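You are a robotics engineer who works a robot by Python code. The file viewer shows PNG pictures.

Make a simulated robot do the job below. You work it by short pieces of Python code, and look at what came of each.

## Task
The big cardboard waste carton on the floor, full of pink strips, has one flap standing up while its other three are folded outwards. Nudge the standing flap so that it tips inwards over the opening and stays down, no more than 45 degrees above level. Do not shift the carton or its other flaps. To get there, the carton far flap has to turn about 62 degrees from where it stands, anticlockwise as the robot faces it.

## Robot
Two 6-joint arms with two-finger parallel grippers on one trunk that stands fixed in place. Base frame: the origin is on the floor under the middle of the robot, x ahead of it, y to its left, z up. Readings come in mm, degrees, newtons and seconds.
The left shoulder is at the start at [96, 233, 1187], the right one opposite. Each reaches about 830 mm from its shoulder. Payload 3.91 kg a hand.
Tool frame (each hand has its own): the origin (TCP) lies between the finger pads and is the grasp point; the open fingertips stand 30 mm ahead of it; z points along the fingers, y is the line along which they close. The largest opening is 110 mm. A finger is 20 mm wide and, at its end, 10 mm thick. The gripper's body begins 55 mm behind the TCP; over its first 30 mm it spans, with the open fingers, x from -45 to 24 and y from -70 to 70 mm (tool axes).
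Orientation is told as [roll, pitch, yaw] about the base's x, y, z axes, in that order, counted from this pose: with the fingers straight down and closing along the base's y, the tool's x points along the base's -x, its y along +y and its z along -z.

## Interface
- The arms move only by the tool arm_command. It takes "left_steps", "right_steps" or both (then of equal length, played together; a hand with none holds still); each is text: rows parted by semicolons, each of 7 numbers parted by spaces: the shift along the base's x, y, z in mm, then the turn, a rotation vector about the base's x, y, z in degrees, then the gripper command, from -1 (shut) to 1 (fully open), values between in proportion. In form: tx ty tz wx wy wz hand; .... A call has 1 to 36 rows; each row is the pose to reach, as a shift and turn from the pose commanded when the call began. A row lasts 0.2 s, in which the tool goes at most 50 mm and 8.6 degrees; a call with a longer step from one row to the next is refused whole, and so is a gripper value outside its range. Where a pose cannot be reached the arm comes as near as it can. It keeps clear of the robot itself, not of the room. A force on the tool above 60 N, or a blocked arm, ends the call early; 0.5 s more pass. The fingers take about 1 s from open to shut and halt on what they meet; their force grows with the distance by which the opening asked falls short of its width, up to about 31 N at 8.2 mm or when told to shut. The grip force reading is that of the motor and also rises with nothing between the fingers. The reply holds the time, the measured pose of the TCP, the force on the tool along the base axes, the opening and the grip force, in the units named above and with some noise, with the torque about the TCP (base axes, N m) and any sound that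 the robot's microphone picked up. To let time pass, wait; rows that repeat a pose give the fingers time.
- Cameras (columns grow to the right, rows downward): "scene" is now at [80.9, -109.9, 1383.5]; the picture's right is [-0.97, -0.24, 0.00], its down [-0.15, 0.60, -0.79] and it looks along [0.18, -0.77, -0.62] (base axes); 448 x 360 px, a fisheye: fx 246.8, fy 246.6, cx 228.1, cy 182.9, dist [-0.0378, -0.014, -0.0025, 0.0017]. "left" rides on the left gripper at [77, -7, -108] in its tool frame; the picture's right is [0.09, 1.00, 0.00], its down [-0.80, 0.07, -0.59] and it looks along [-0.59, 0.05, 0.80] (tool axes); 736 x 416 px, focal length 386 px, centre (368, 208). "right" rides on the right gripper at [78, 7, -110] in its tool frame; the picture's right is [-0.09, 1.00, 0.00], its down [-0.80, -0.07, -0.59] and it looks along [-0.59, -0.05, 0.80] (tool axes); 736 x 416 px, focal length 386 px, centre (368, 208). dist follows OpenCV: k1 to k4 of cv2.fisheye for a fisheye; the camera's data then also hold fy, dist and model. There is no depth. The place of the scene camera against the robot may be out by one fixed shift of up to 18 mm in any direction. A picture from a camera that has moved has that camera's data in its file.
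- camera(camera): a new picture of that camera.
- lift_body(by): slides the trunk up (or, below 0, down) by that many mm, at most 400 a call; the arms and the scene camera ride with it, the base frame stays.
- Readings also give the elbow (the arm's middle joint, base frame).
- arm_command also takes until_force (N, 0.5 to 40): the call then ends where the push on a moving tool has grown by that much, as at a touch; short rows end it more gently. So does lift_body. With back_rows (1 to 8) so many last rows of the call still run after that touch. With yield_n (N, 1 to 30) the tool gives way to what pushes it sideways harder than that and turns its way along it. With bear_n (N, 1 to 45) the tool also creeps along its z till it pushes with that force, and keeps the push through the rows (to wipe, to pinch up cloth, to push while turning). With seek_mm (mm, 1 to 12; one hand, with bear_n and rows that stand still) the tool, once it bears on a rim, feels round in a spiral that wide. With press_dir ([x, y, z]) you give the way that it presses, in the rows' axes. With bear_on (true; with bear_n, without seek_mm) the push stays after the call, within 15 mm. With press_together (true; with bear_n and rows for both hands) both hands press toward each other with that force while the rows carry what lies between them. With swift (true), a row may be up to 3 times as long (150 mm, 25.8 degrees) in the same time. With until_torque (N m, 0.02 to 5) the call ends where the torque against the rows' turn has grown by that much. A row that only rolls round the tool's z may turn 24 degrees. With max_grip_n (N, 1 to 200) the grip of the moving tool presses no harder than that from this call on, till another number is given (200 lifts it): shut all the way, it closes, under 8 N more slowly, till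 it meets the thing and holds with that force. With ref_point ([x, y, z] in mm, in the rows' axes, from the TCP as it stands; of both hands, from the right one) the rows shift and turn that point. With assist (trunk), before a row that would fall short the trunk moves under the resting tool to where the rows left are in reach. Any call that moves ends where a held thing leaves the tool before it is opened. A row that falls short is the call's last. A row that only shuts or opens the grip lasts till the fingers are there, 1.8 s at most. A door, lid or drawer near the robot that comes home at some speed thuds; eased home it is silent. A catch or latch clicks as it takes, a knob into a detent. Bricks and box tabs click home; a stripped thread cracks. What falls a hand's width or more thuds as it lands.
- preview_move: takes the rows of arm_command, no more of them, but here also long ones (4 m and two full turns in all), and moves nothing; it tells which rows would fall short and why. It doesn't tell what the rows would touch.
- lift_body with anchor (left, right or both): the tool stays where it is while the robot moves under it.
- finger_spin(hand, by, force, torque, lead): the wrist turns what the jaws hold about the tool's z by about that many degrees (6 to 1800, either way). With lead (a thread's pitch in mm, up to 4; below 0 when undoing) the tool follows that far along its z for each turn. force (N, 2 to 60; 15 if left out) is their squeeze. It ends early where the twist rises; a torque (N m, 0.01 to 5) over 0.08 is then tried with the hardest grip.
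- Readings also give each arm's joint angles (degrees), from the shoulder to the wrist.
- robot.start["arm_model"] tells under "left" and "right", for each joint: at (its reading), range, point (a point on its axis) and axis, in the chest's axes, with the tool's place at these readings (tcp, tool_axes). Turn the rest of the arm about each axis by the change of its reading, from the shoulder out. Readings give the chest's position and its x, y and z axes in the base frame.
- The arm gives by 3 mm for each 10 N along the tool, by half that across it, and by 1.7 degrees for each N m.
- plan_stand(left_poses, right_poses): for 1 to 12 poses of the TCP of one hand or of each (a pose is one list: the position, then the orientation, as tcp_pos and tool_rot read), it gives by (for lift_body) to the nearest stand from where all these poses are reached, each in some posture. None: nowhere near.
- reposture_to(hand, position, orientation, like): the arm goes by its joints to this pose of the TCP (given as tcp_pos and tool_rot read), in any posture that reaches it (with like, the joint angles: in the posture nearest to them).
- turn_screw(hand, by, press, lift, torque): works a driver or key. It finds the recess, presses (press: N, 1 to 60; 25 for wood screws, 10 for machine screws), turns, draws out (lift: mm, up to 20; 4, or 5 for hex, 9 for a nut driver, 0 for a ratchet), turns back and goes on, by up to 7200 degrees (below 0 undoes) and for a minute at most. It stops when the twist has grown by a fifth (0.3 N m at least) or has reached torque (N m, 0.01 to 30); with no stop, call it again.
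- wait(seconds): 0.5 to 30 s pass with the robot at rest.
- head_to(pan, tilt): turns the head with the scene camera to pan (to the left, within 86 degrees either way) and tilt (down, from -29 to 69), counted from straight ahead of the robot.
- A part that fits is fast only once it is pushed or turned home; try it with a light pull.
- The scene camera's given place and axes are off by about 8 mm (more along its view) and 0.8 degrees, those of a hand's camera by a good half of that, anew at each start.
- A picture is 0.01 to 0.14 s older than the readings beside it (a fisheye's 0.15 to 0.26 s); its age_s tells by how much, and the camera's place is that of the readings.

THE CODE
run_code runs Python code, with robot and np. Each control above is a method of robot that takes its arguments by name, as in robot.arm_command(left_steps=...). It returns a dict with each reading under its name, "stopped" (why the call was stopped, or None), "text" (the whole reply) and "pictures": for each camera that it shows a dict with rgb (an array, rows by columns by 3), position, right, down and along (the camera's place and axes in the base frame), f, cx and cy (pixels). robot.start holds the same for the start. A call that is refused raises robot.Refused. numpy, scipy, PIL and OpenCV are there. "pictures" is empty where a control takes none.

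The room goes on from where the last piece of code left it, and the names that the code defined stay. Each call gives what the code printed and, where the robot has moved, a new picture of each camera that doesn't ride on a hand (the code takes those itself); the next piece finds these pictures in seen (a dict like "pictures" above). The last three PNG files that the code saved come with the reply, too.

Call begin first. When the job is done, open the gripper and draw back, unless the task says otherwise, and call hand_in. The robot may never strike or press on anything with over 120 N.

Request:
begin()

```text
The code runs in /workdir/runs/start0.
clock: 0.0
left_tcp_pos: [594.6, -81.6, 947.5]
left_tool_rot: [0.1, 0.1, 0.1]
left_force: [-0.1, 0.0, -0.2]
left_wrist_torque: [0.02, 0.0, 0.0]
left_opening: 110.2
left_grasp_force: 0.0
left_joint angles: [63.7, -21.7, 0.0, 55.3, -3.3, -115.5, 30.5]
left_elbow: [356.0, 55.6, 1031.7]
right_tcp_pos: [364.3, -447.3, 972.8]
right_tool_rot: [0.1, 0.1, 0.0]
right_force: [0.4, 0.6, -0.1]
right_wrist_torque: [-0.02, 0.01, -0.05]
right_opening: 110.0
right_grasp_force: 0.0
right_joint angles: [2.5, 83.7, 0.0, 122.1, 85.8, -95.3, 32.6]
right_elbow: [108.4, -583.9, 1139.4]
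trunk travel left (down, up): [-672.0, 268.0]
chest position: [4.0, -3.4, 1177.3]
chest axes: [[1.0, 0.0, -0.0037], [0.0, 1.0, 0.0029], [0.0037, -0.0029, 1.0]]
head pan, tilt: [-76.4, 37.8]
at 0 s; pictures: scene
```

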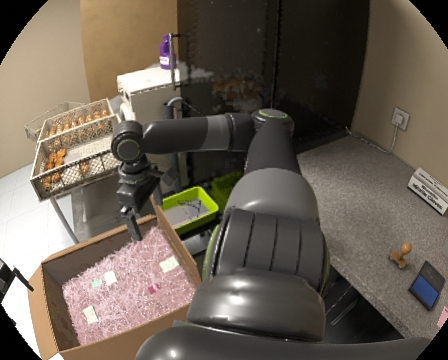

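```python
from PIL import Image
import json
print({k:v for k,v in robot.start.items() if k not in('pictures','text')})
def save(p,name,s=1):
    im=Image.fromarray(p['rgb'])
    if s!=1: im=im.resize((int(im.width*s),int(im.height*s)),Image.LANCZOS)
    im.save(name)
r=robot.head_to(pan=-35,tilt=52)
print(r['text'])
P={}
for c in ['scene','left','right']:
    p=robot.camera(camera=c)['pictures'][c]; P[c]=p
    print({k:v for k,v in p.items() if k!='rgb'})
    save(p,c+'.png',2.5 if c=='scene' else 1.5)
```

```text
{'stopped': None, 'clock': 0.0, 'left_tcp_pos': [594.6, -81.6, 947.5], 'left_tool_rot': [0.1, 0.1, 0.1], 'left_force': [-0.1, 0.0, -0.2], 'left_wrist_torque': [0.02, 0.0, 0.0], 'left_opening': 110.2, 'left_grasp_force': 0.0, 'left_joint angles': [63.7, -21.7, 0.0, 55.3, -3.3, -115.5, 30.5], 'left_elbow': [356.0, 55.6, 1031.7], 'right_tcp_pos': [364.3, -447.3, 972.8], 'right_tool_rot': [0.1, 0.1, 0.0], 'right_force': [0.4, 0.6, -0.1], 'right_wrist_torque': [-0.02, 0.01, -0.05], 'right_opening': 110.0, 'right_grasp_force': 0.0, 'right_joint angles': [2.5, 83.7, 0.0, 122.1, 85.8, -95.3, 32.6], 'right_elbow': [108.4, -583.9, 1139.4], 'trunk travel left (down, up)': [-672.0, 268.0], 'chest position': [4.0, -3.4, 1177.3], 'chest axes': [[1.0, 0.0, -0.0037], [0.0, 1.0, 0.0029], [0.0037, -0.0029, 1.0]], 'head pan, tilt': [-76.4, 37.8], 'arm_model': {'left': {'at': [63.73, -21.74, 0.0, 55.27, -3.32, -115.52, 30.52], 'range': [[-66.0, 170.0], [-23.0, 147.0], [0.0, 0.0], [2.0, 144.0], [-164.0, 164.0], [-115.0, 115.0], [-172.0, 172.0]], 'point': [[75.6, 168.4, 0.0], [91.1, 236.1, 9.2], [167.4, 185.3, -42.1], [354.2, 62.5, -144.2], [433.1, 14.8, -121.5], [585.9, -75.1, -35.2], [586.3, -75.3, -90.2]], 'axis': [[0.0009, -0.9696, -0.2446], [0.4393, -0.2193, 0.8712], [0.0, 0.0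, 0.0], [-0.5281, -0.8475, 0.0529], [-0.775, 0.4556, -0.4378], [-0.5072, -0.8618, 0.0009], [-0.0062, 0.0048, 1.0]], 'slides': [False, False, False, False, False, False, False], 'tcp': [587.1, -76.0, -225.2], 'tool_axes': [[-1.0, -0.0008, -0.0062], [-0.0008, 1.0, -0.0048], [0.0062, -0.0048, -1.0]]}, 'right': {'at': [2.49, 83.74, 0.0, 122.06, 85.84, -95.32, 32.61], 'range': [[-66.0, 170.0], [-23.0, 147.0], [0.0, 0.0], [2.0, 144.0], [-164.0, 164.0], [-115.0, 115.0], [-172.0, 172.0]], 'point': [[75.6, -161.6, 0.9], [76.4, -231.6, 1.2], [78.0, -336.0, -9.9], [101.8, -579.4, -35.0], [190.5, -546.3, -27.4], [355.8, -440.3, -8.7], [356.1, -440.6, -63.7]], 'axis': [[-0.0009, -0.9682, 0.2502], [-0.9989, -0.0109, -0.0458], [0.0, 0.0, 0.0], [-0.0444, -0.1064, 0.9933], [0.8382, 0.5371, 0.095], [0.5389, -0.8423, 0.0069], [0.0057, -0.0045, -1.0]], 'slides': [False, False, False, False, False, False, False], 'tcp': [356.9, -441.2, -198.7], 'tool_axes': [[-1.0, -0.0001, -0.0057], [-0.0001, 1.0, -0.0045], [0.0057, -0.0045, -1.0]]}}}
clock: 1.5
left_tcp_pos: [594.7, -81.1, 947.7]
left_tool_rot: [0.1, 0.1, 0.2]
left_force: [-0.1, 0.1, -0.5]
left_wrist_torque: [-0.01, -0.01, 0.02]
left_opening: 110.2
left_grasp_force: 0.1
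left_joint angles: [63.8, -21.7, 0.0, 55.3, -3.3, -115.6, 30.5]
left_elbow: [356.0, 55.6, 1031.7]
right_tcp_pos: [364.8, -447.3, 972.6]
right_tool_rot: [0.1, 0.2, 0.0]
right_force: [0.3, -0.3, -0.9]
right_wrist_torque: [0.01, 0.0, -0.01]
right_opening: 110.0
right_grasp_force: 0.1
right_joint angles: [2.7, 83.4, 0.0, 121.9, 85.8, -95.7, 32.5]
right_elbow: [107.2, -580.6, 1139.9]
trunk travel left (down, up): [-672.0, 268.0]
chest position: [4.0, -3.4, 1177.3]
chest axes: [[1.0, 0.0, -0.0038], [0.0, 1.0, 0.0029], [0.0038, -0.0029, 1.0]]
head pan, tilt: [-34.9, 52.0]
{'position': array([ 131.1,  -57. , 1358.4]), 'right': array([-5.726e-01, -8.198e-01, -2.000e-04]), 'down': array([-0.648 ,  0.4528, -0.6124]), 'along': array([ 0.5021, -0.3505, -0.7906]), 'f': 246.8, 'cx': 228.1, 'cy': 182.9, 'fy': 246.6, 'dist': array([-0.0378, -0.014 , -0.0025,  0.0017]), 'model': 'fisheye', 'age_s': 0.246}
{'position': array([ 517.7,  -88.6, 1055.5]), 'right': array([-0.0895,  0.996 ,  0.0013]), 'down': array([0.8023, 0.0713, 0.5926]), 'along': array([ 0.5902,  0.0541, -0.8054]), 'f': 386.2, 'cx': 368.0, 'cy': 208.0, 'age_s': 0.082}
{'position': array([ 287. , -440.1, 1083. ]), 'right': array([0.0884, 0.996 , 0.0022]), 'down': array([ 0.803 , -0.0726,  0.5915]), 'along': array([ 0.5893, -0.0505, -0.8063]), 'f': 386.2, 'cx': 368.0, 'cy': 208.0, 'age_s': 0.064}
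at 1 s; pictures: scene, scene.png, left.png, right.png
```

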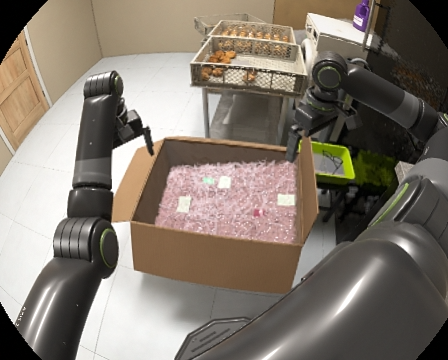

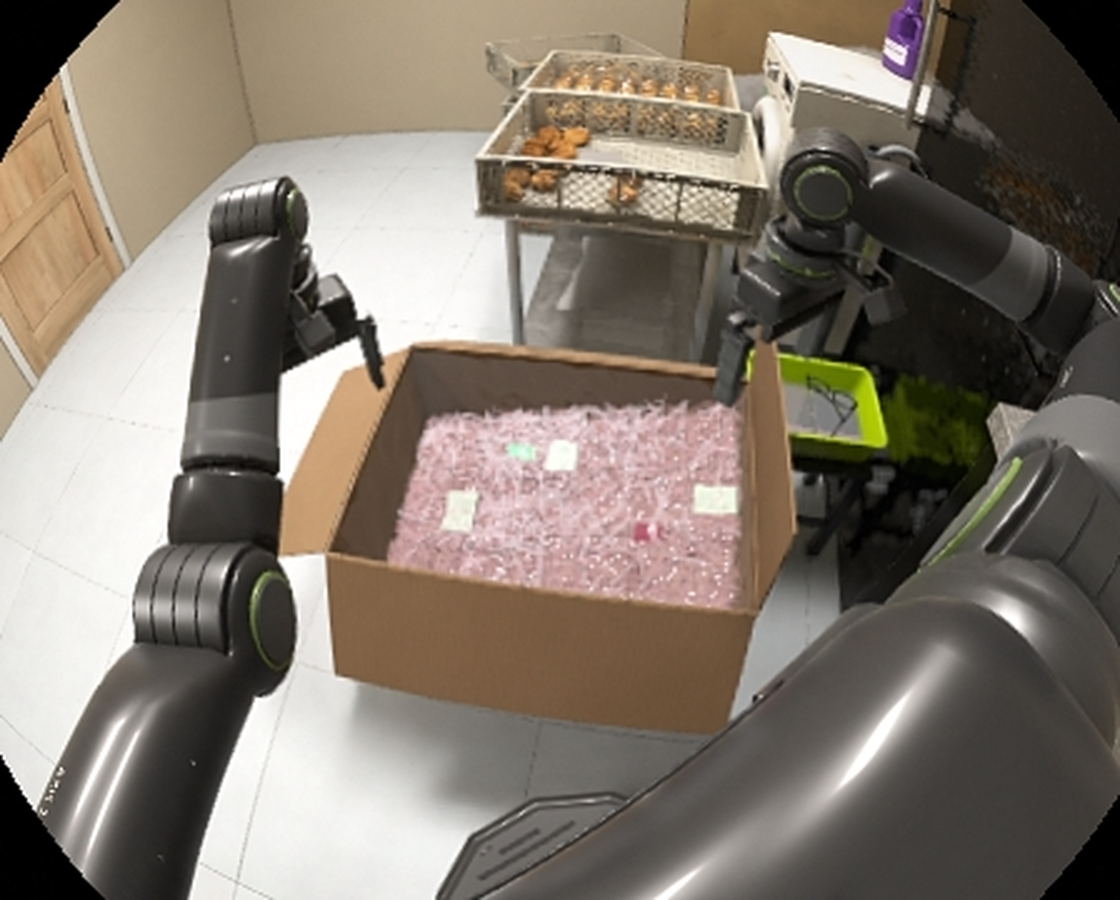

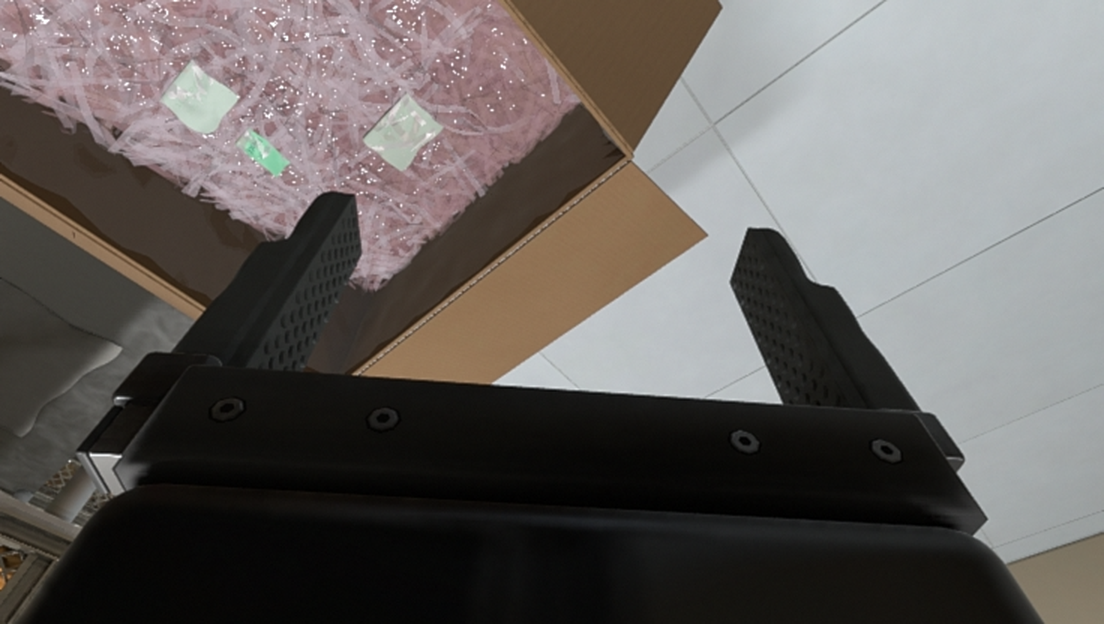

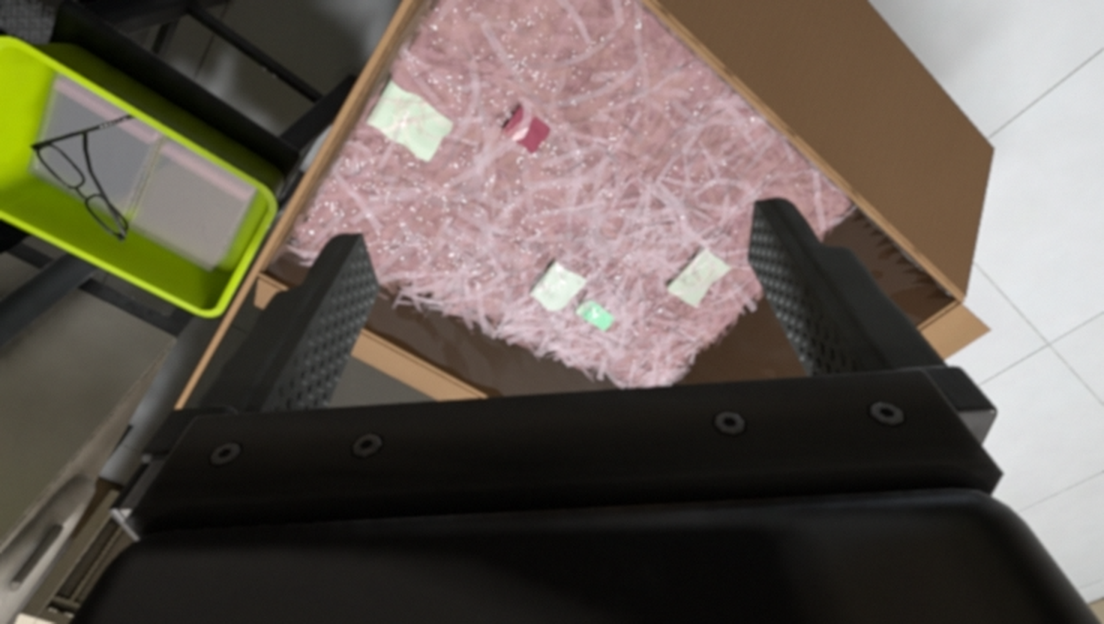

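```python
import cv2
def ray(p,u,v):
    if p.get('model')=='fisheye':
        K=np.array([[p['f'],0,p['cx']],[0,p['fy'],p['cy']],[0,0,1.]])
        x,y=cv2.fisheye.undistortPoints(np.array([[[u,v]]],float),K,np.array(p['dist'],float))[0,0]
    else:
        x,y=(u-p['cx'])/p['f'],(v-p['cy'])/p['f']
    d=np.array(p['right'])*x+np.array(p['down'])*y+np.array(p['along'])
    return np.array(p['position'],float),d/np.linalg.norm(d)
def proj(p,X):
    X=np.atleast_2d(X)-p['position']
    c=np.stack([X@p['right'],X@p['down'],X@p['along']],1)
    if p.get('model')=='fisheye':
        r=np.hypot(c[:,0],c[:,1]); th=np.arctan2(r,c[:,2]); k=p['dist']
        td=th*(1+k[0]*th**2+k[1]*th**4+k[2]*th**6+k[3]*th**8)
        return np.stack([p['cx']+p['f']*td*c[:,0]/r,p['cy']+p['fy']*td*c[:,1]/r],1)
    return np.stack([p['cx']+p['f']*c[:,0]/c[:,2],p['cy']+p['f']*c[:,1]/c[:,2]],1)
def tri(rs):
    A=np.zeros((3,3));b=np.zeros(3)
    for o,d in rs:
        M=np.eye(3)-np.outer(d,d);A+=M;b+=M@o
    X=np.linalg.solve(A,b)
    return X.round(1),[round(float(np.linalg.norm(np.cross(X-o,d))),1) for o,d in rs]
def onz(r,z):
    o,d=r; return (o+d*(z-o[2])/d[2]).round(1)
S=lambda u,v:ray(P['scene'],u/2.5-.3,v/2.5-.3)
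L=lambda u,v:ray(P['left'],u/1.5,v/1.5)
R=lambda u,v:ray(P['right'],u/1.5,v/1.5)
print('NL',tri([S(329,552),L(632,157),R(962,300)]))
print('Lflap',tri([S(281,554),L(707,236),R(990,329)]))
print('Nflap',tri([S(337,675),L(721,7),R(993,150)]))
print('green',tri([S(521,452),L(264,153),R(596,316)]))
print('FR',tri([S(748,378),R(262,275)]))
z=tri([S(329,552),L(632,157),R(962,300)])[0][2]
for n,uv in dict(NL=(329,552),NR=(755,613),FL=(413,346),FR=(748,378)).items(): print(n,onz(S(*uv),z))
print(onz(R(262,275),z))
im=Image.fromarray(P['scene']['rgb']).crop((260,110,360,270)).resize((800,1280),Image.LANCZOS);im.save('c.png')
```

```text
NL (array([718.1,   5.4, 530.9]), [4.0, 2.6, 1.9])
Lflap (array([814.1, 103.4, 475.7]), [10.1, 12.4, 2.6])
Nflap (array([609.5, 108.7, 351.9]), [4.2, 4.4, 2.9])
green (array([ 814.6, -415.2,  379.6]), [7.2, 7.9, 3.3])
FR (array([ 564.2, -741.4,  617.4]), [4.5, 4.5])
NL [722.9   6.5 530.9]
NR [ 259.4 -481.3  530.9]
FL [1083.2 -324.1  530.9]
FR [ 620.5 -823.4  530.9]
[ 609.5 -795.8  530.9]
at 1 s; pictures: c.png
```

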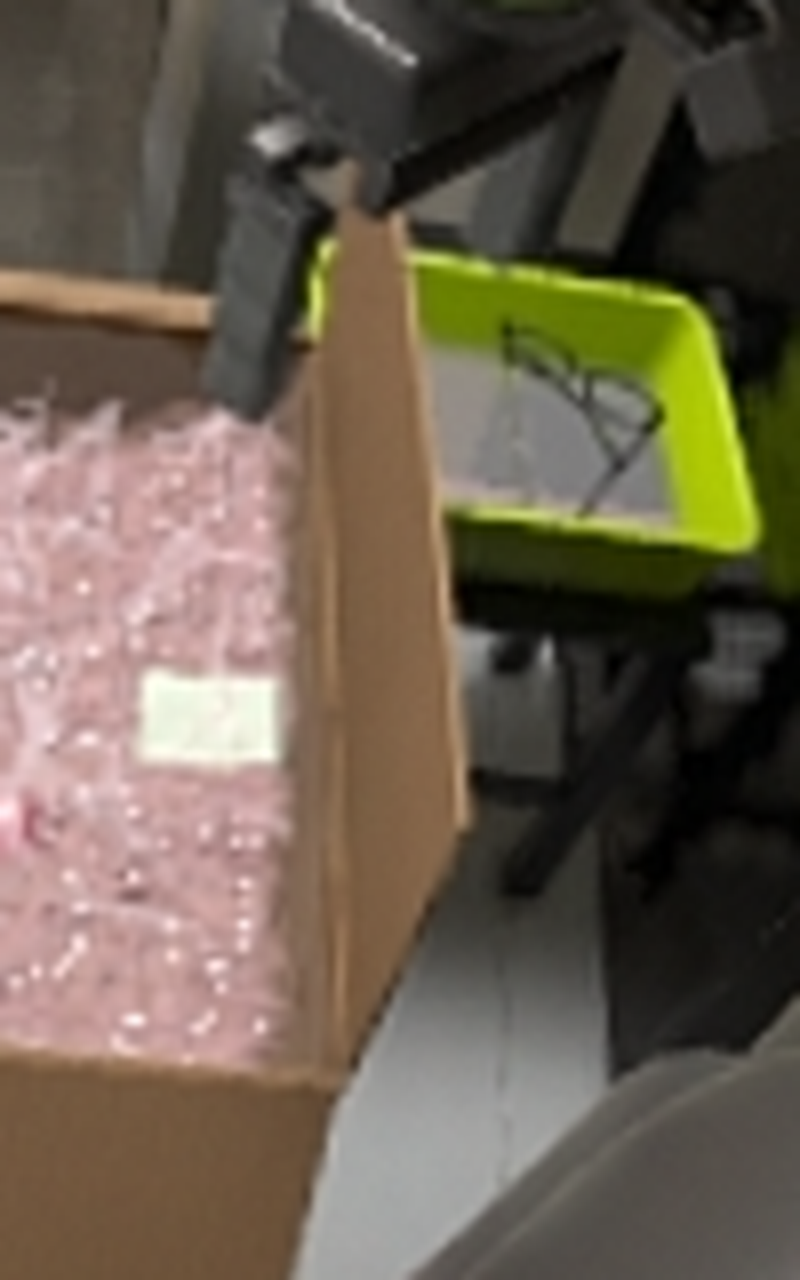

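```python
print('Lflap LR',tri([L(707,236),R(990,329)]))
NR=np.array([259.4,-481.3,531]);FR=np.array([615,-810,531.])
h=(FR-NR)/np.linalg.norm(FR-NR); n=np.array([-h[1],h[0],0]);print(h,n)
def onplane(r,p0,nn):
    o,d=r; return o+d*((p0-o)@nn)/(d@nn)
def loc(X): X=np.array(X)-NR; return np.array([X@h,X@n,X[2]]).round(1)
T=onplane(ray(P['scene'],260+468/8-.5,110+825/8-.5),NR,h);print(T,loc(T))
T=onplane(R(176,408),FR,h);print(T,loc(T))
T=onplane(ray(P['scene'],260+400/8-.5,110+200/8-.5),FR,h);print(T,loc(T))
print(robot.head_to(pan=-58,tilt=52)['head pan, tilt'])
p=robot.camera(camera='scene')['pictures']['scene'];P['s2']=p;save(p,'scene.png',2.5)
```

```text
Lflap LR (array([835.7, 125.8, 447.1]), [0.3, 0.3])
[ 0.73433616 -0.67878598  0.        ] [0.67878598 0.73433616 0.        ]
[ 266.78025464 -473.31576347  764.41212818] [ -0.   10.9 233.4]
[ 624.4029581  -799.82752693  722.91115173] [484.2  13.9 191.9]
[ 594.35999759 -832.32912947  654.81588329] [484.2 -30.4 123.8]
[-58.0, 52.0]
at 3 s; pictures: scene, scene.png
```

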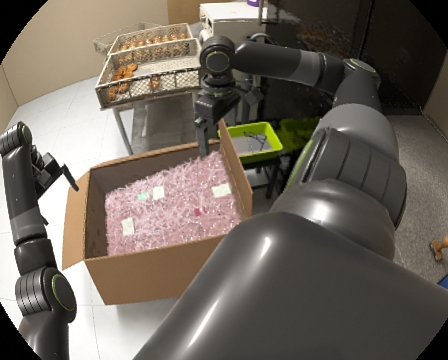

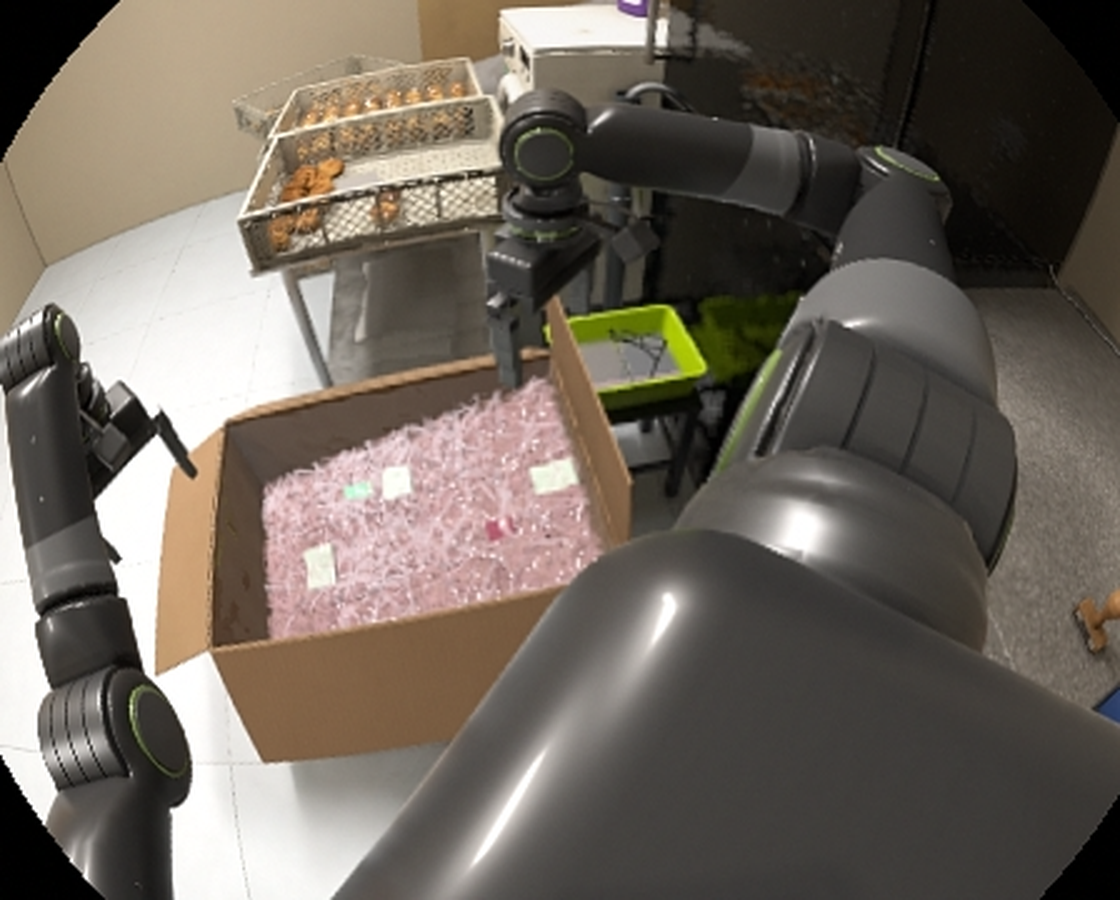

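```python
from scipy.spatial.transform import Rotation as Rot
def state():
    return robot.wait(seconds=0.5)
def rows_to(cur,dpos,dw,g,step=35,astep=6):
    dpos=np.array(dpos,float);dw=np.array(dw,float)
    N=int(max(1,np.ceil(np.linalg.norm(dpos)/step),np.ceil(np.linalg.norm(dw)/astep)))
    return '; '.join(' '.join('%.2f'%v for v in list(dpos*i/N)+list(dw*i/N)+[g]) for i in range(1,N+1))
def short(r):
    print(r['stopped'],{k:r[k] for k in r if k.startswith('right_')},r.get('chest position'))
def W(a,b,z): 
    X=NR+a*h+b*n; X[2]=z; return X
st=state()
tgt=W(40,60,1000)
rows=rows_to(None,tgt-np.array(st['right_tcp_pos']),[0,0,-43],1)
print(robot.preview_move(right_steps=rows)['text'])
for t in [W(150,-60,1000),W(150,-50,740),W(150,100,720),W(150,200,600),W(150,200,540)]:
    print(t,robot.preview_move(right_steps=rows_to(None,t-np.array(st['right_tcp_pos']),[0,0,-43],1))['text'])
```

```text
right hand would fall short: row 5, 6, 7, 8 (row 5: the arm can't take that pose from this posture; short by 8.0 mm and 5.0 degrees; the last pose is in reach with the trunk moved by 100.0 mm; with assist the robot looks for a place from which the rows are in reach)
[ 328.82326472 -627.1780666  1000.        ] right hand would fall short: row 2, 3, 4, 5, 6, 7, 8 (row 2: the arm can't take that pose from this posture; short by 8.0 mm and 2.0 degrees; the last pose is in reach with the trunk moved by 100.0 mm; with assist the robot looks for a place from which the rows are in reach)
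[ 335.61112453 -619.83470503  740.        ] every row is in reach
[ 437.4290217  -509.68428144  720.        ] every row is in reach
[ 505.30761981 -436.25066572  600.        ] every row is in reach
[ 505.30761981 -436.25066572  540.        ] every row is in reach
at 3 s; pictures: scene
```

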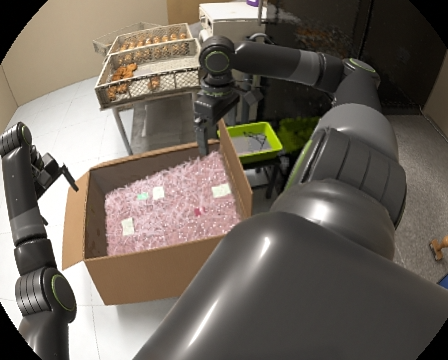

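```python
tgt=W(40,70,950)
rows=rows_to(None,tgt-np.array(st['right_tcp_pos']),[0,0,-43],1)
pv=robot.preview_move(right_steps=rows)['text'];print(pv)
if 'every row' in pv:
    r=robot.arm_command(right_steps=rows);short(r)
    robot.wait(seconds=0.5)
    p=robot.camera(camera='right')['pictures']['right'];P['r2']=p;save(p,'right.png',1.5)
```

```text
every row is in reach
None {'right_tcp_pos': [335.3, -455.0, 950.2], 'right_tool_rot': [0.2, 0.2, -42.8], 'right_force': [0.3, 0.4, 1.0], 'right_wrist_torque': [0.04, 0.03, -0.01], 'right_opening': 110.0, 'right_grasp_force': 0.0, 'right_joint angles': [-17.1, 102.0, 0.0, 124.2, 90.8, -69.1, 74.4], 'right_elbow': [89.2, -578.1, 1245.8]} [3.8, -3.3, 1177.3]
at 6 s; pictures: scene, right.png
```

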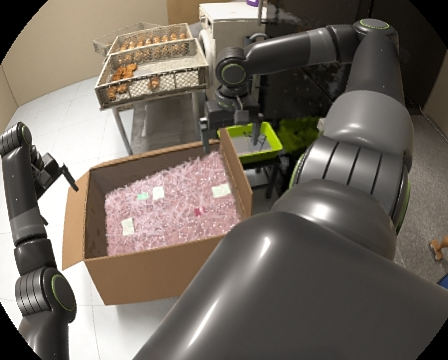

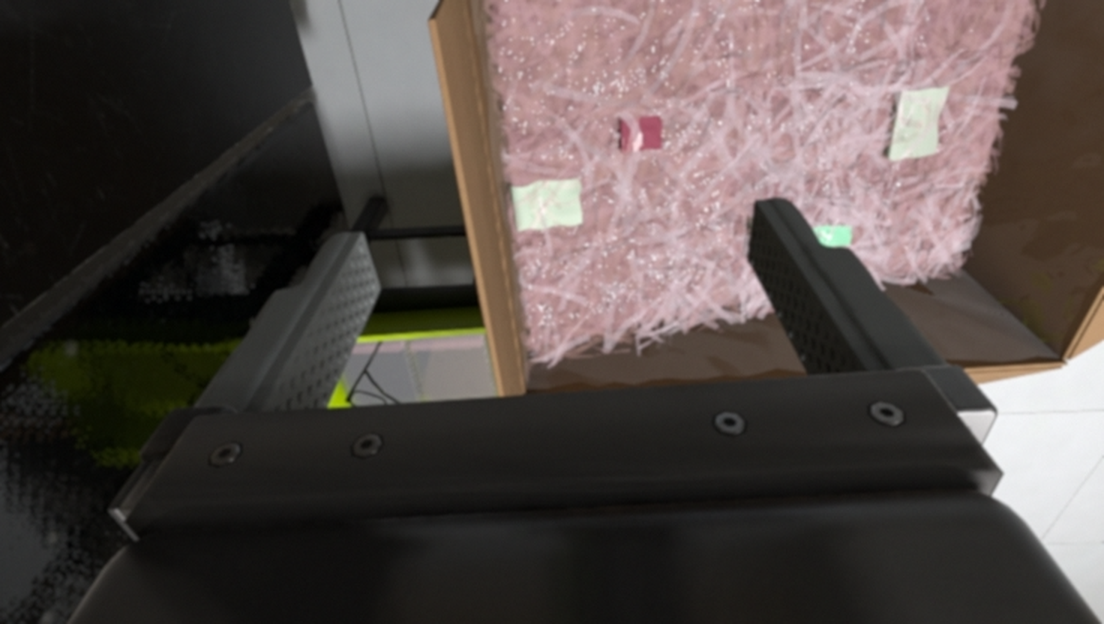

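```python
R2=lambda u,v:ray(P['r2'],u/1.5,v/1.5)
S2=lambda u,v:ray(P['s2'],u/2.5-.3,v/2.5-.3)
print(P['r2']['position'],loc(P['r2']['position']))
X,e=tri([R2(430,20),S(793,531),S2(631,478)]);print('top near',X,e,loc(X))
print('top near on plane',loc(onplane(R2(430,20),NR,h)))
for uv in [(293,0),(345,210)]: print('wall floor',onz(R2(*uv),0),loc(onz(R2(*uv),0)))
for uv in [(838,545),(842,606)]: print('wall floor S',onz(S(*uv),0),loc(onz(S(*uv),0)))
X,e=tri([R2(1063,361),S(413,346),S2(223,423)]);print('FL',X,e,loc(X))
print('elbow',loc(r['right_elbow']))
p=seen['scene'];P['s3']=p;save(p,'scene.png',2.5)
```

```text
[ 283.8 -398.8 1060.1] [-38.1  77.1 529.1]
top near [ 271.8 -475.4  766.7] [5.2, 4.6, 7.7] [  5.1  12.7 235.7]
top near on plane [  0.   26.1 276. ]
wall floor [  73.8 -789.1    0. ] [  72.6 -352.  -531. ]
wall floor [  329.3 -1063.4     0. ] [ 446.5 -380.  -531. ]
wall floor S [  336.4 -1080.4     0. ] [ 463.2 -387.7 -531. ]
wall floor S [ 204.6 -952.8    0. ] [ 279.8 -383.4 -531. ]
FL [1095.  -326.2  517.2] [12.0, 3.1, 9.1] [508.3 681.1 -13.8]
elbow [ -59.3 -186.6  714.8]
at 6 s; pictures: scene.png
```

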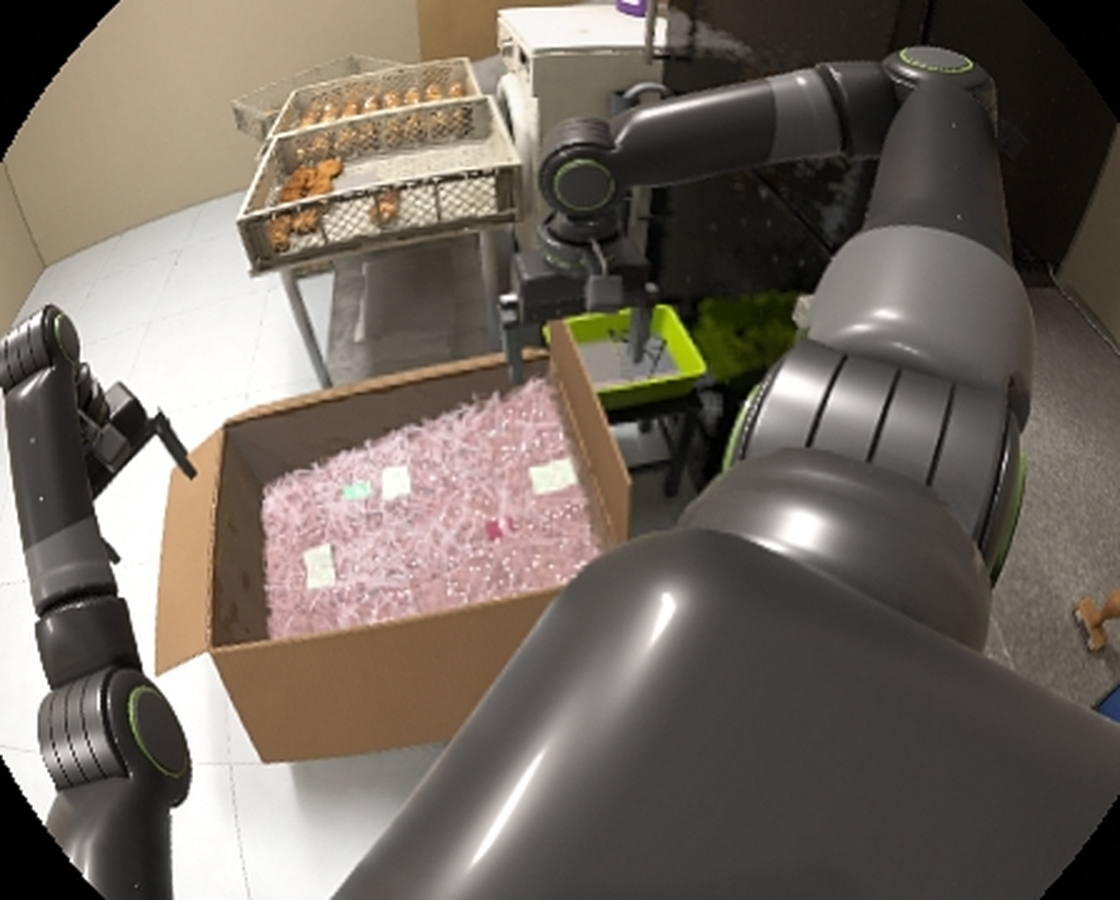

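```python
from scipy.optimize import least_squares
M=robot.start['arm_model']['right']
def fk(q,chest=np.array([3.8,-3.3,1177.3])):
    pts=np.array(M['point']+[M['tcp']],float);ax=np.array(M['axis'],float);T=np.array(M['tool_axes'],float)
    for i in range(7):
        if np.linalg.norm(ax[i])<.5: continue
        Rr=Rot.from_rotvec(ax[i]/np.linalg.norm(ax[i])*np.radians(q[i]-M['at'][i]))
        pts[i+1:]=Rr.apply(pts[i+1:]-pts[i])+pts[i]; ax[i+1:]=Rr.apply(ax[i+1:]) if i<6 else ax[i+1:]; T=Rr.apply(T)
    C=np.array(robot.start['chest axes'])
    return pts@C+chest,T@C
q0=np.array(r['right_joint angles'])
print(fk(q0)[0][[3,7]].round(0),fk(q0)[1].round(2))
def ik(pos,yaw,q0,chest=np.array([3.8,-3.3,1177.3])):
    Tt=Rot.from_euler('z',yaw,degrees=True).apply(np.diag([-1.,1,-1]))
    idx=[0,1,3,4,5,6]
    def f(x):
        q=np.zeros(7);q[idx]=x;p,T=fk(q,chest);return np.r_[p[7]-pos,300*(T-Tt).ravel()]
    s=least_squares(f,q0[idx]);q=np.zeros(7);q[idx]=s.x;return q,s.cost
q=q0
for t in [W(200,70,900),W(200,-40,880),W(200,-40,750),W(200,60,740),W(200,140,680),W(200,190,600),W(200,190,530),W(200,190,880)]:
    q,c=ik(t,-43,q);p,_=fk(q);print(loc(t),q.round(0),round(c,1),'elbow',loc(p[3]),p[3].round(0))
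```

```text
[[  89. -578. 1246.]
 [ 332. -453.  954.]] [[-0.73  0.68 -0.  ]
 [ 0.68  0.73  0.  ]
 [ 0.    0.   -1.  ]]
[200.  70. 369.] [  17.   63.    0.   84.   62. -103.   42.] 0.0 elbow [ -24.7 -105.4  501.4] [ 170. -542. 1032.]
[200. -40. 349.] [ -0.  76.   0.  79.  76. -87.  32.] 0.0 elbow [ -55.5 -177.4  559.2] [  98. -574. 1090.]
[200. -40. 219.] [  4.  58.   0.  65.  59. -81.  23.] 0.0 elbow [ -69.5 -133.9  464.9] [ 117. -532.  996.]
[200.  60. 209.] [ 13.  48.   0.  68.  47. -88.  30.] 0.0 elbow [-59.  -69.6 425. ] [ 169. -492.  956.]
[200. 140. 149.] [ 22.  36.   0.  54.  34. -82.  28.] 0.0 elbow [-57.2  16.2 394.3] [ 228. -431.  925.]
[200. 190.  69.] [ 39.  27.   0.  13.  28. -58.  19.] 0.0 elbow [-29.1 124.5 425.7] [ 323. -370.  957.]
[200. 190.  -1.] [ 38.  24.   0.   7.  29. -49.  17.] 884.9 elbow [-41.7 129.7 413.1] [ 317. -358.  944.]
[200. 190. 349.] [ 99.  42.   0. -65.  13. -40.   6.] 0.0 elbow [ 26.9 178.7 772.4] [ 400. -368. 1303.]
at 6 s; pictures: none, as the robot has not moved
```

```python
p0=robot.start['pictures']['scene']
for z in (750,900):
    print(z,[ (onz(ray(p0,*uv),z),loc(onz(ray(p0,*uv),z))) for uv in [(330,265),(408,338),(298,155)]])
print(tri([S(1000,404),S2(803,298)]))
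def go(t,g=-1,step=25,**kw):
    global cmd
    rows=rows_to(None,t-cmd,[0,0,0],g,step=step)
    pv=robot.preview_move(right_steps=rows)['text']
    assert 'every row' in pv,pv
    r=robot.arm_command(right_steps=rows,**kw);short(r)
    cmd=np.array(t,float) if r['stopped'] is None else np.array(r['right_tcp_pos'])
    print('loc',loc(r['right_tcp_pos']),'elbow',loc(r['right_elbow']))
    return r
cmd=tgt.copy()
r=go(W(170,-35,870))
robot.wait(seconds=0.5)
p=robot.camera(camera='right')['pictures']['right'];P['r3']=p;save(p,'right.png',1.5)
p=robot.camera(camera='scene')['pictures']['scene'];P['s4']=p;save(p,'scene.png',2.5)
```

```text
750 [(array([-143.1, -564.5,  750. ]), array([-239.1, -334.3,  219. ])), (array([-429.8, -294.3,  750. ]), array([-633. , -330.5,  219. ])), (array([  -20.9, -1207.8,   750. ]), array([ 287.3, -723.8,  219. ]))]
900 [(array([ -90.1, -456.8,  900. ]), array([-273.3, -219.2,  369. ])), (array([-308.9, -250.7,  900. ]), array([-573.9, -216.4,  369. ])), (array([   3.2, -947.8,  900. ]), array([ 128.5, -516.5,  369. ]))]
(array([ 194.1, -957.8,  772.9]), [1.9, 1.9])
None {'right_tcp_pos': [359.4, -619.9, 870.3], 'right_tool_rot': [0.0, 0.3, -43.1], 'right_force': [0.0, 0.0, -0.2], 'right_wrist_torque': [-0.01, -0.06, 0.0], 'right_opening': 0.3, 'right_grasp_force': 23.3, 'right_joint angles': [-9.7, 80.0, 0.0, 88.8, 80.4, -80.3, 39.5], 'right_elbow': [71.3, -578.7, 1115.1]} [3.9, -3.9, 1177.3]
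loc [167.5 -33.9 339.3] elbow [ -72.  -199.2  584.1]
at 10 s; pictures: scene, right.png, scene.png
```

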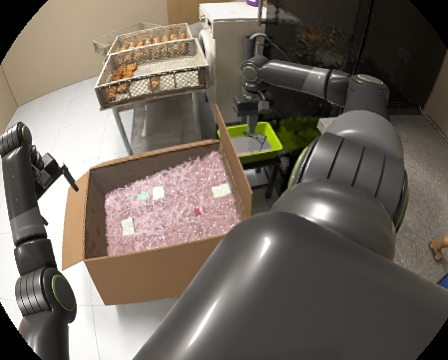

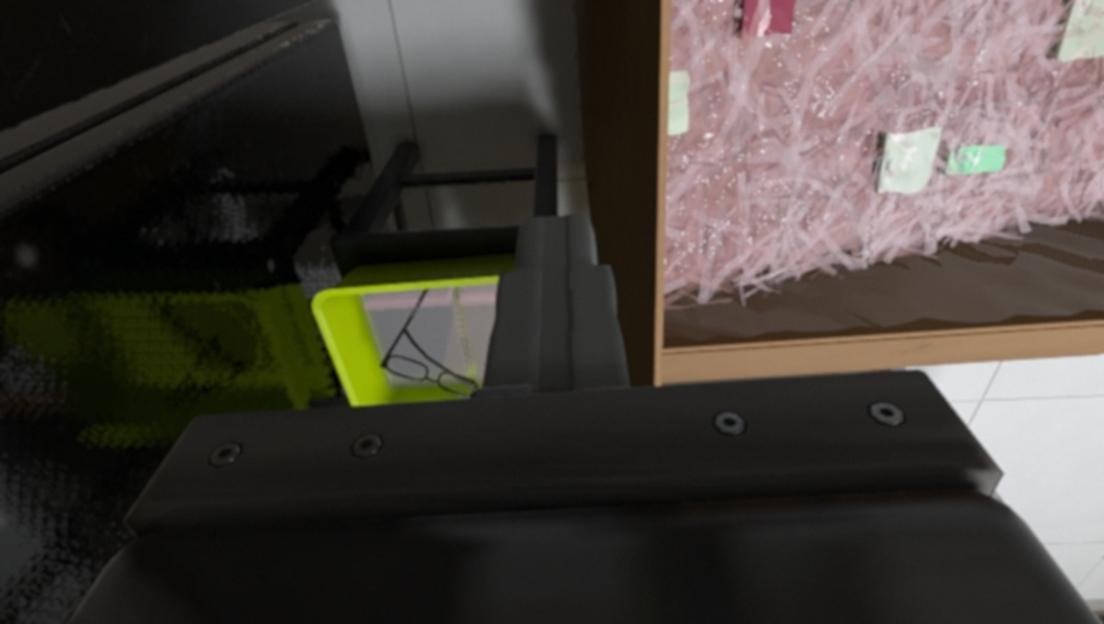

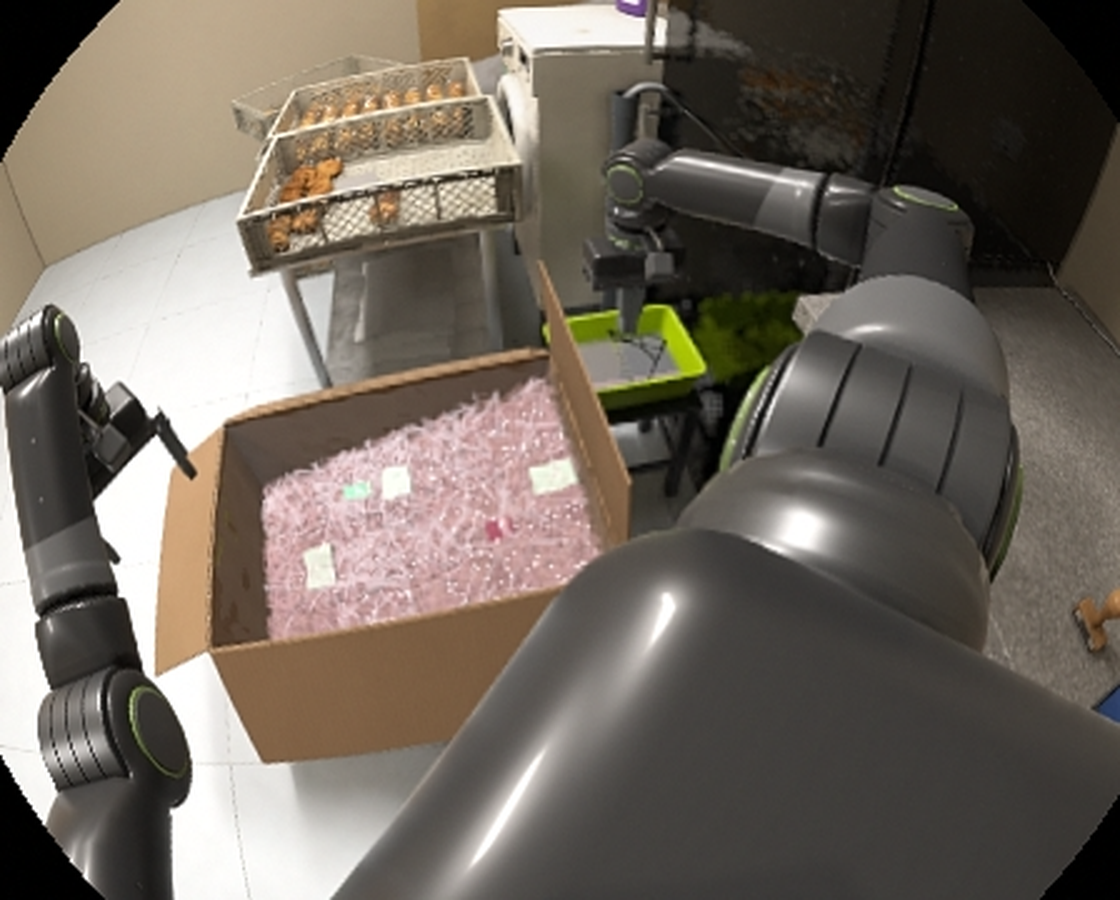

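```python
R3=lambda u,v:ray(P['r3'],u/1.5,v/1.5)
o1,a=R2(432,22);_,b=R2(498,393);n1=np.cross(a,b)
for uv in [(666,5),(662,200),(658,380)]:
    print(loc(onplane(R3(*uv),o1,n1)))
print('far top',loc(onplane(ray(P['s4'],541/2.5-.3,261/2.5-.3),FR,h)))
r=go(W(200,-35,752),step=15,until_force=4)
robot.wait(seconds=0.5)
p=robot.camera(camera='right')['pictures']['right'];P['r4']=p;save(p,'right.png',1.5)
p=robot.camera(camera='scene')['pictures']['scene'];P['s5']=p;save(p,'scene.png',2.5)
```

```text
[129.9  11.8 209.9]
[207.   11.2 213.2]
[312.1  10.4 217.2]
far top [484.2   2.6 232.8]
None {'right_tcp_pos': [379.4, -640.7, 754.6], 'right_tool_rot': [0.0, 0.3, -43.1], 'right_force': [-0.5, -1.3, -0.5], 'right_wrist_torque': [0.0, 0.01, 0.02], 'right_opening': 0.3, 'right_grasp_force': 23.3, 'right_joint angles': [1.9, 59.6, 0.0, 69.3, 60.7, -81.4, 25.6], 'right_elbow': [110.1, -538.9, 1000.5]} [4.2, -3.8, 1177.3]
loc [196.3 -35.6 223.6] elbow [ -70.5 -143.6  469.5]
at 15 s; pictures: scene, right.png, scene.png
```

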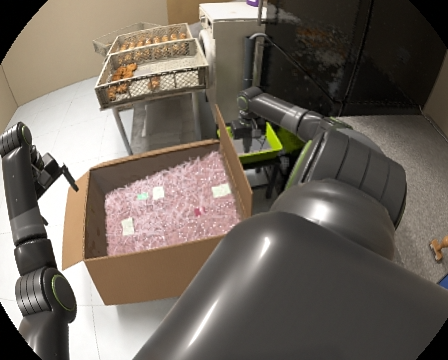

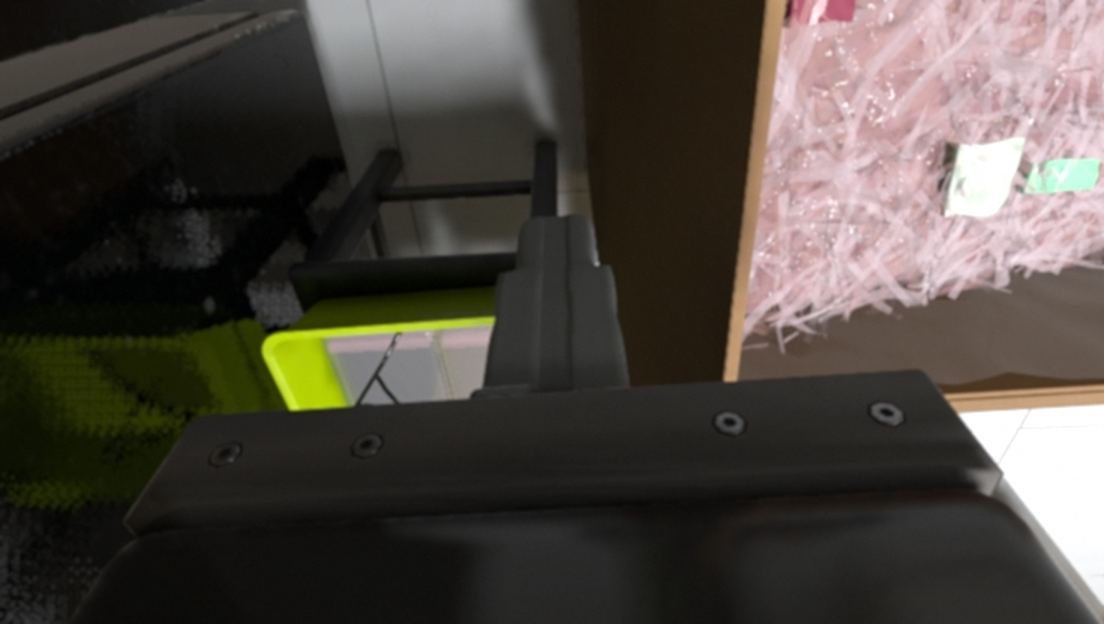

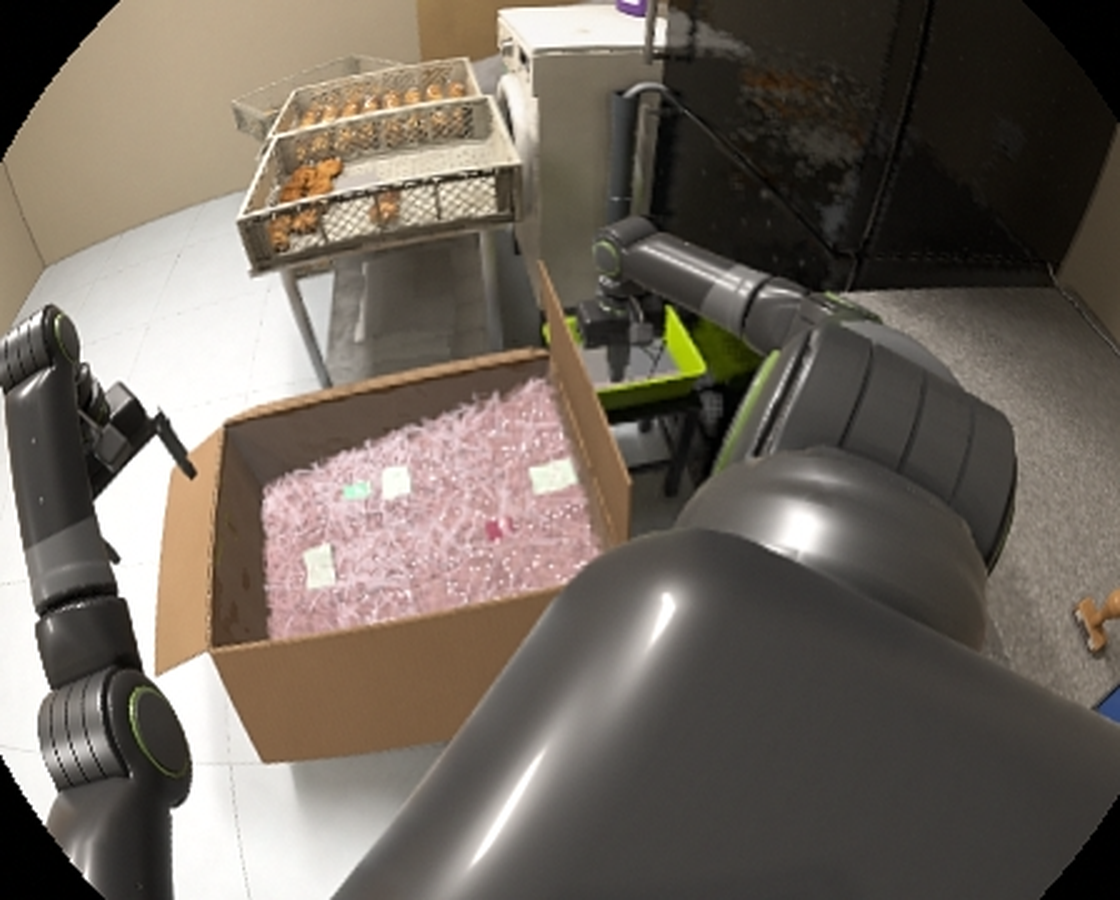

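```python
R4=lambda u,v:ray(P['r4'],u/1.5,v/1.5)
for uv in [(777,5),(753,200),(732,375)]:
    print(loc(onplane(R4(*uv),o1,n1)))
def arc(th,rad=180,a=200):
    # TCP for which the inner fingertip corner lies at radius rad, angle th
    t=np.radians(th); return W(a,rad*np.cos(t)-10,531+rad*np.sin(t)+30)
def path(pts,g=-1,**kw):
    global cmd
    rows='; '.join(' '.join('%.2f'%v for v in list(t-cmd)+[0,0,0,g]) for t in pts)
    pv=robot.preview_move(right_steps=rows)['text']
    assert 'every row' in pv,pv
    r=robot.arm_command(right_steps=rows,**kw);short(r)
    cmd=np.array(pts[-1],float) if r['stopped'] is None else np.array(r['right_tcp_pos'])
    print('loc',loc(r['right_tcp_pos']),'elbow',loc(r['right_elbow']))
    return r
def look(tag):
    w=robot.wait(seconds=0.8);print('mean force',w['right_force'],w['right_tcp_pos'])
    p=robot.camera(camera='right')['pictures']['right'];P['r'+tag]=p;save(p,'right.png',1.5)
    p=robot.camera(camera='scene')['pictures']['scene'];P['s'+tag]=p;save(p,'scene.png',2.5)
r=path([arc(t) for t in np.arange(96,64,-3)],until_force=7)
look('6')
```

```text
[141.4  11.1 207.5]
[181.6  10.7 208.5]
[234.7  10.2 210.2]
None {'right_tcp_pos': [446.3, -568.9, 728.2], 'right_tool_rot': [-0.1, 0.2, -43.0], 'right_force': [-1.1, -0.6, 0.2], 'right_wrist_torque': [-0.02, -0.01, 0.04], 'right_opening': 0.3, 'right_grasp_force': 23.3, 'right_joint angles': [11.8, 47.5, 0.0, 68.7, 46.6, -86.8, 30.4], 'right_elbow': [159.0, -492.5, 951.1]} [4.3, -3.3, 1177.2]
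loc [196.7  62.5 197.2] elbow [-66.1 -76.4 420.1]
mean force [-0.1, -0.3, -0.1] [446.2, -569.3, 728.2]
at 21 s; pictures: scene, right.png, scene.png
```

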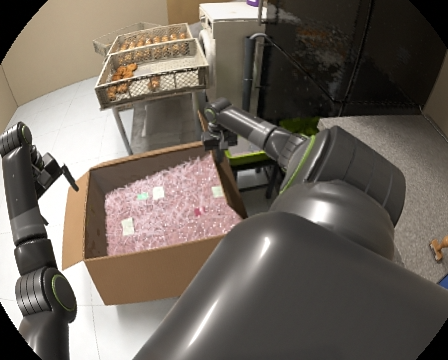

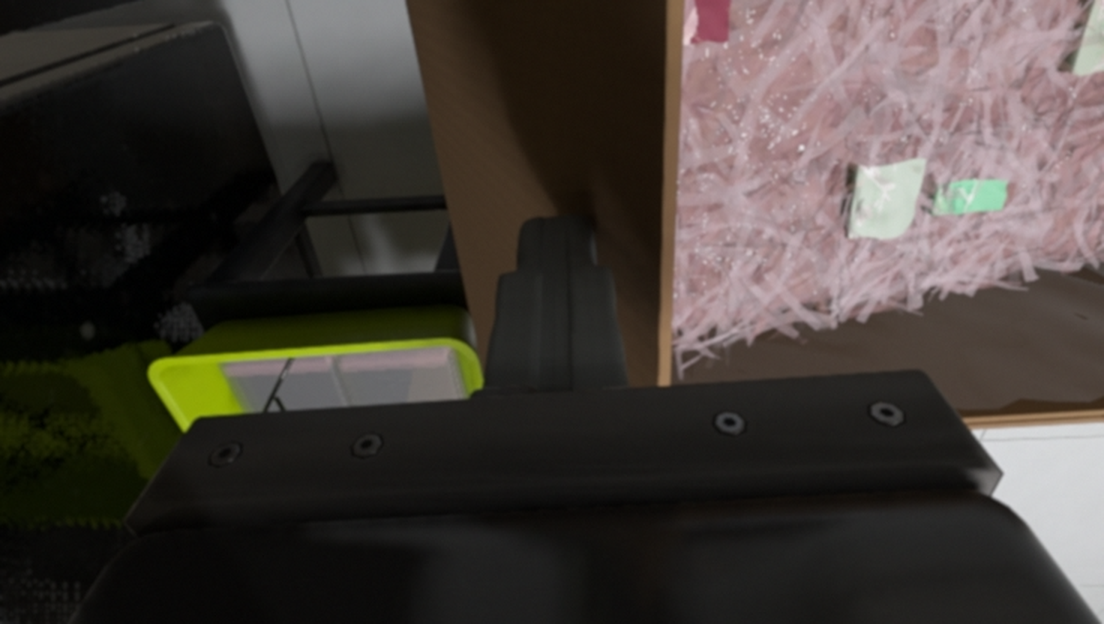

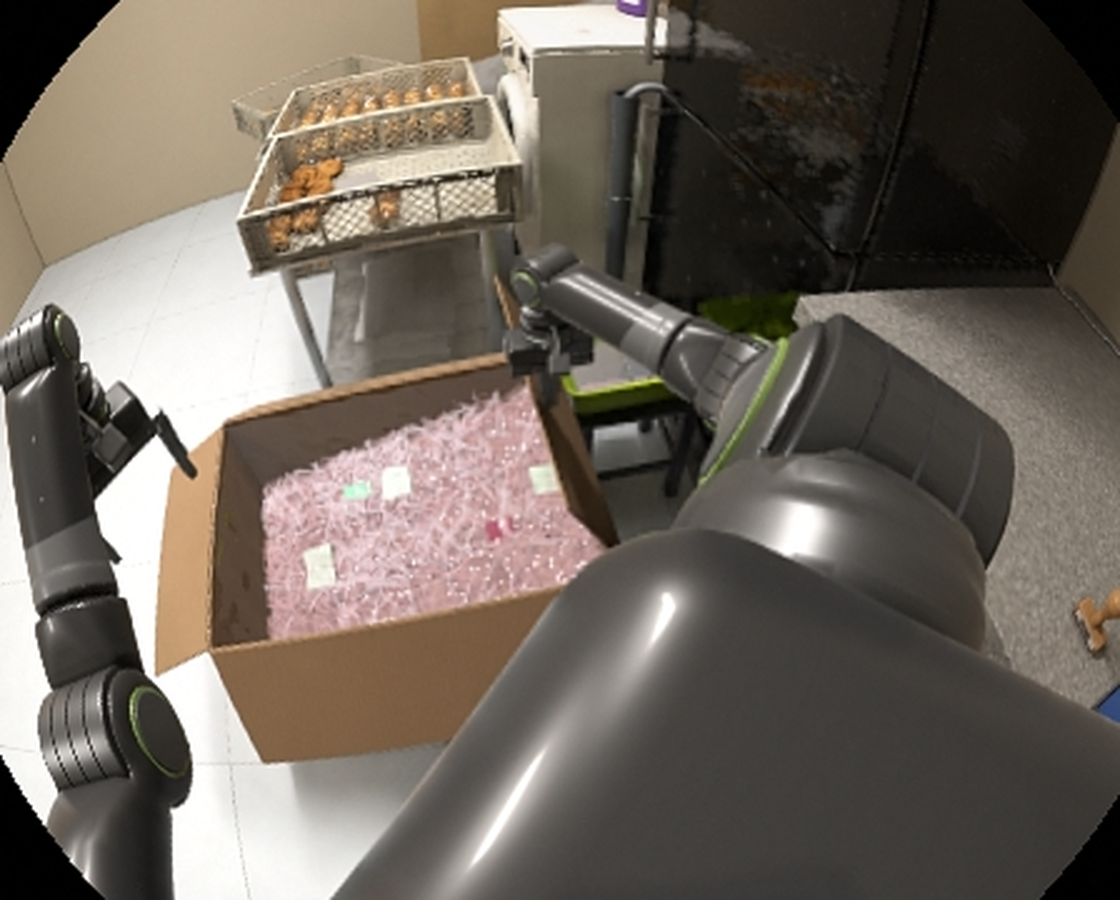

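```python
r=path([arc(t,178) for t in np.arange(63,20,-3)],until_force=7)
look('7')
```

```text
None {'right_tcp_pos': [509.4, -500.3, 627.4], 'right_tool_rot': [0.0, 0.1, -43.0], 'right_force': [0.2, -0.1, 2.0], 'right_wrist_torque': [0.05, -0.05, -0.01], 'right_opening': 0.3, 'right_grasp_force': 23.4, 'right_joint angles': [25.5, 31.2, 0.0, 42.4, 30.9, -73.3, 25.1], 'right_elbow': [249.6, -407.1, 917.5]} [5.0, -1.8, 1176.9]
loc [196.5 155.7  96.4] elbow [-57.6  47.8 386.5]
mean force [-1.3, 0.5, 1.0] [508.5, -502.0, 624.5]
at 28 s; pictures: scene, right.png, scene.png
```

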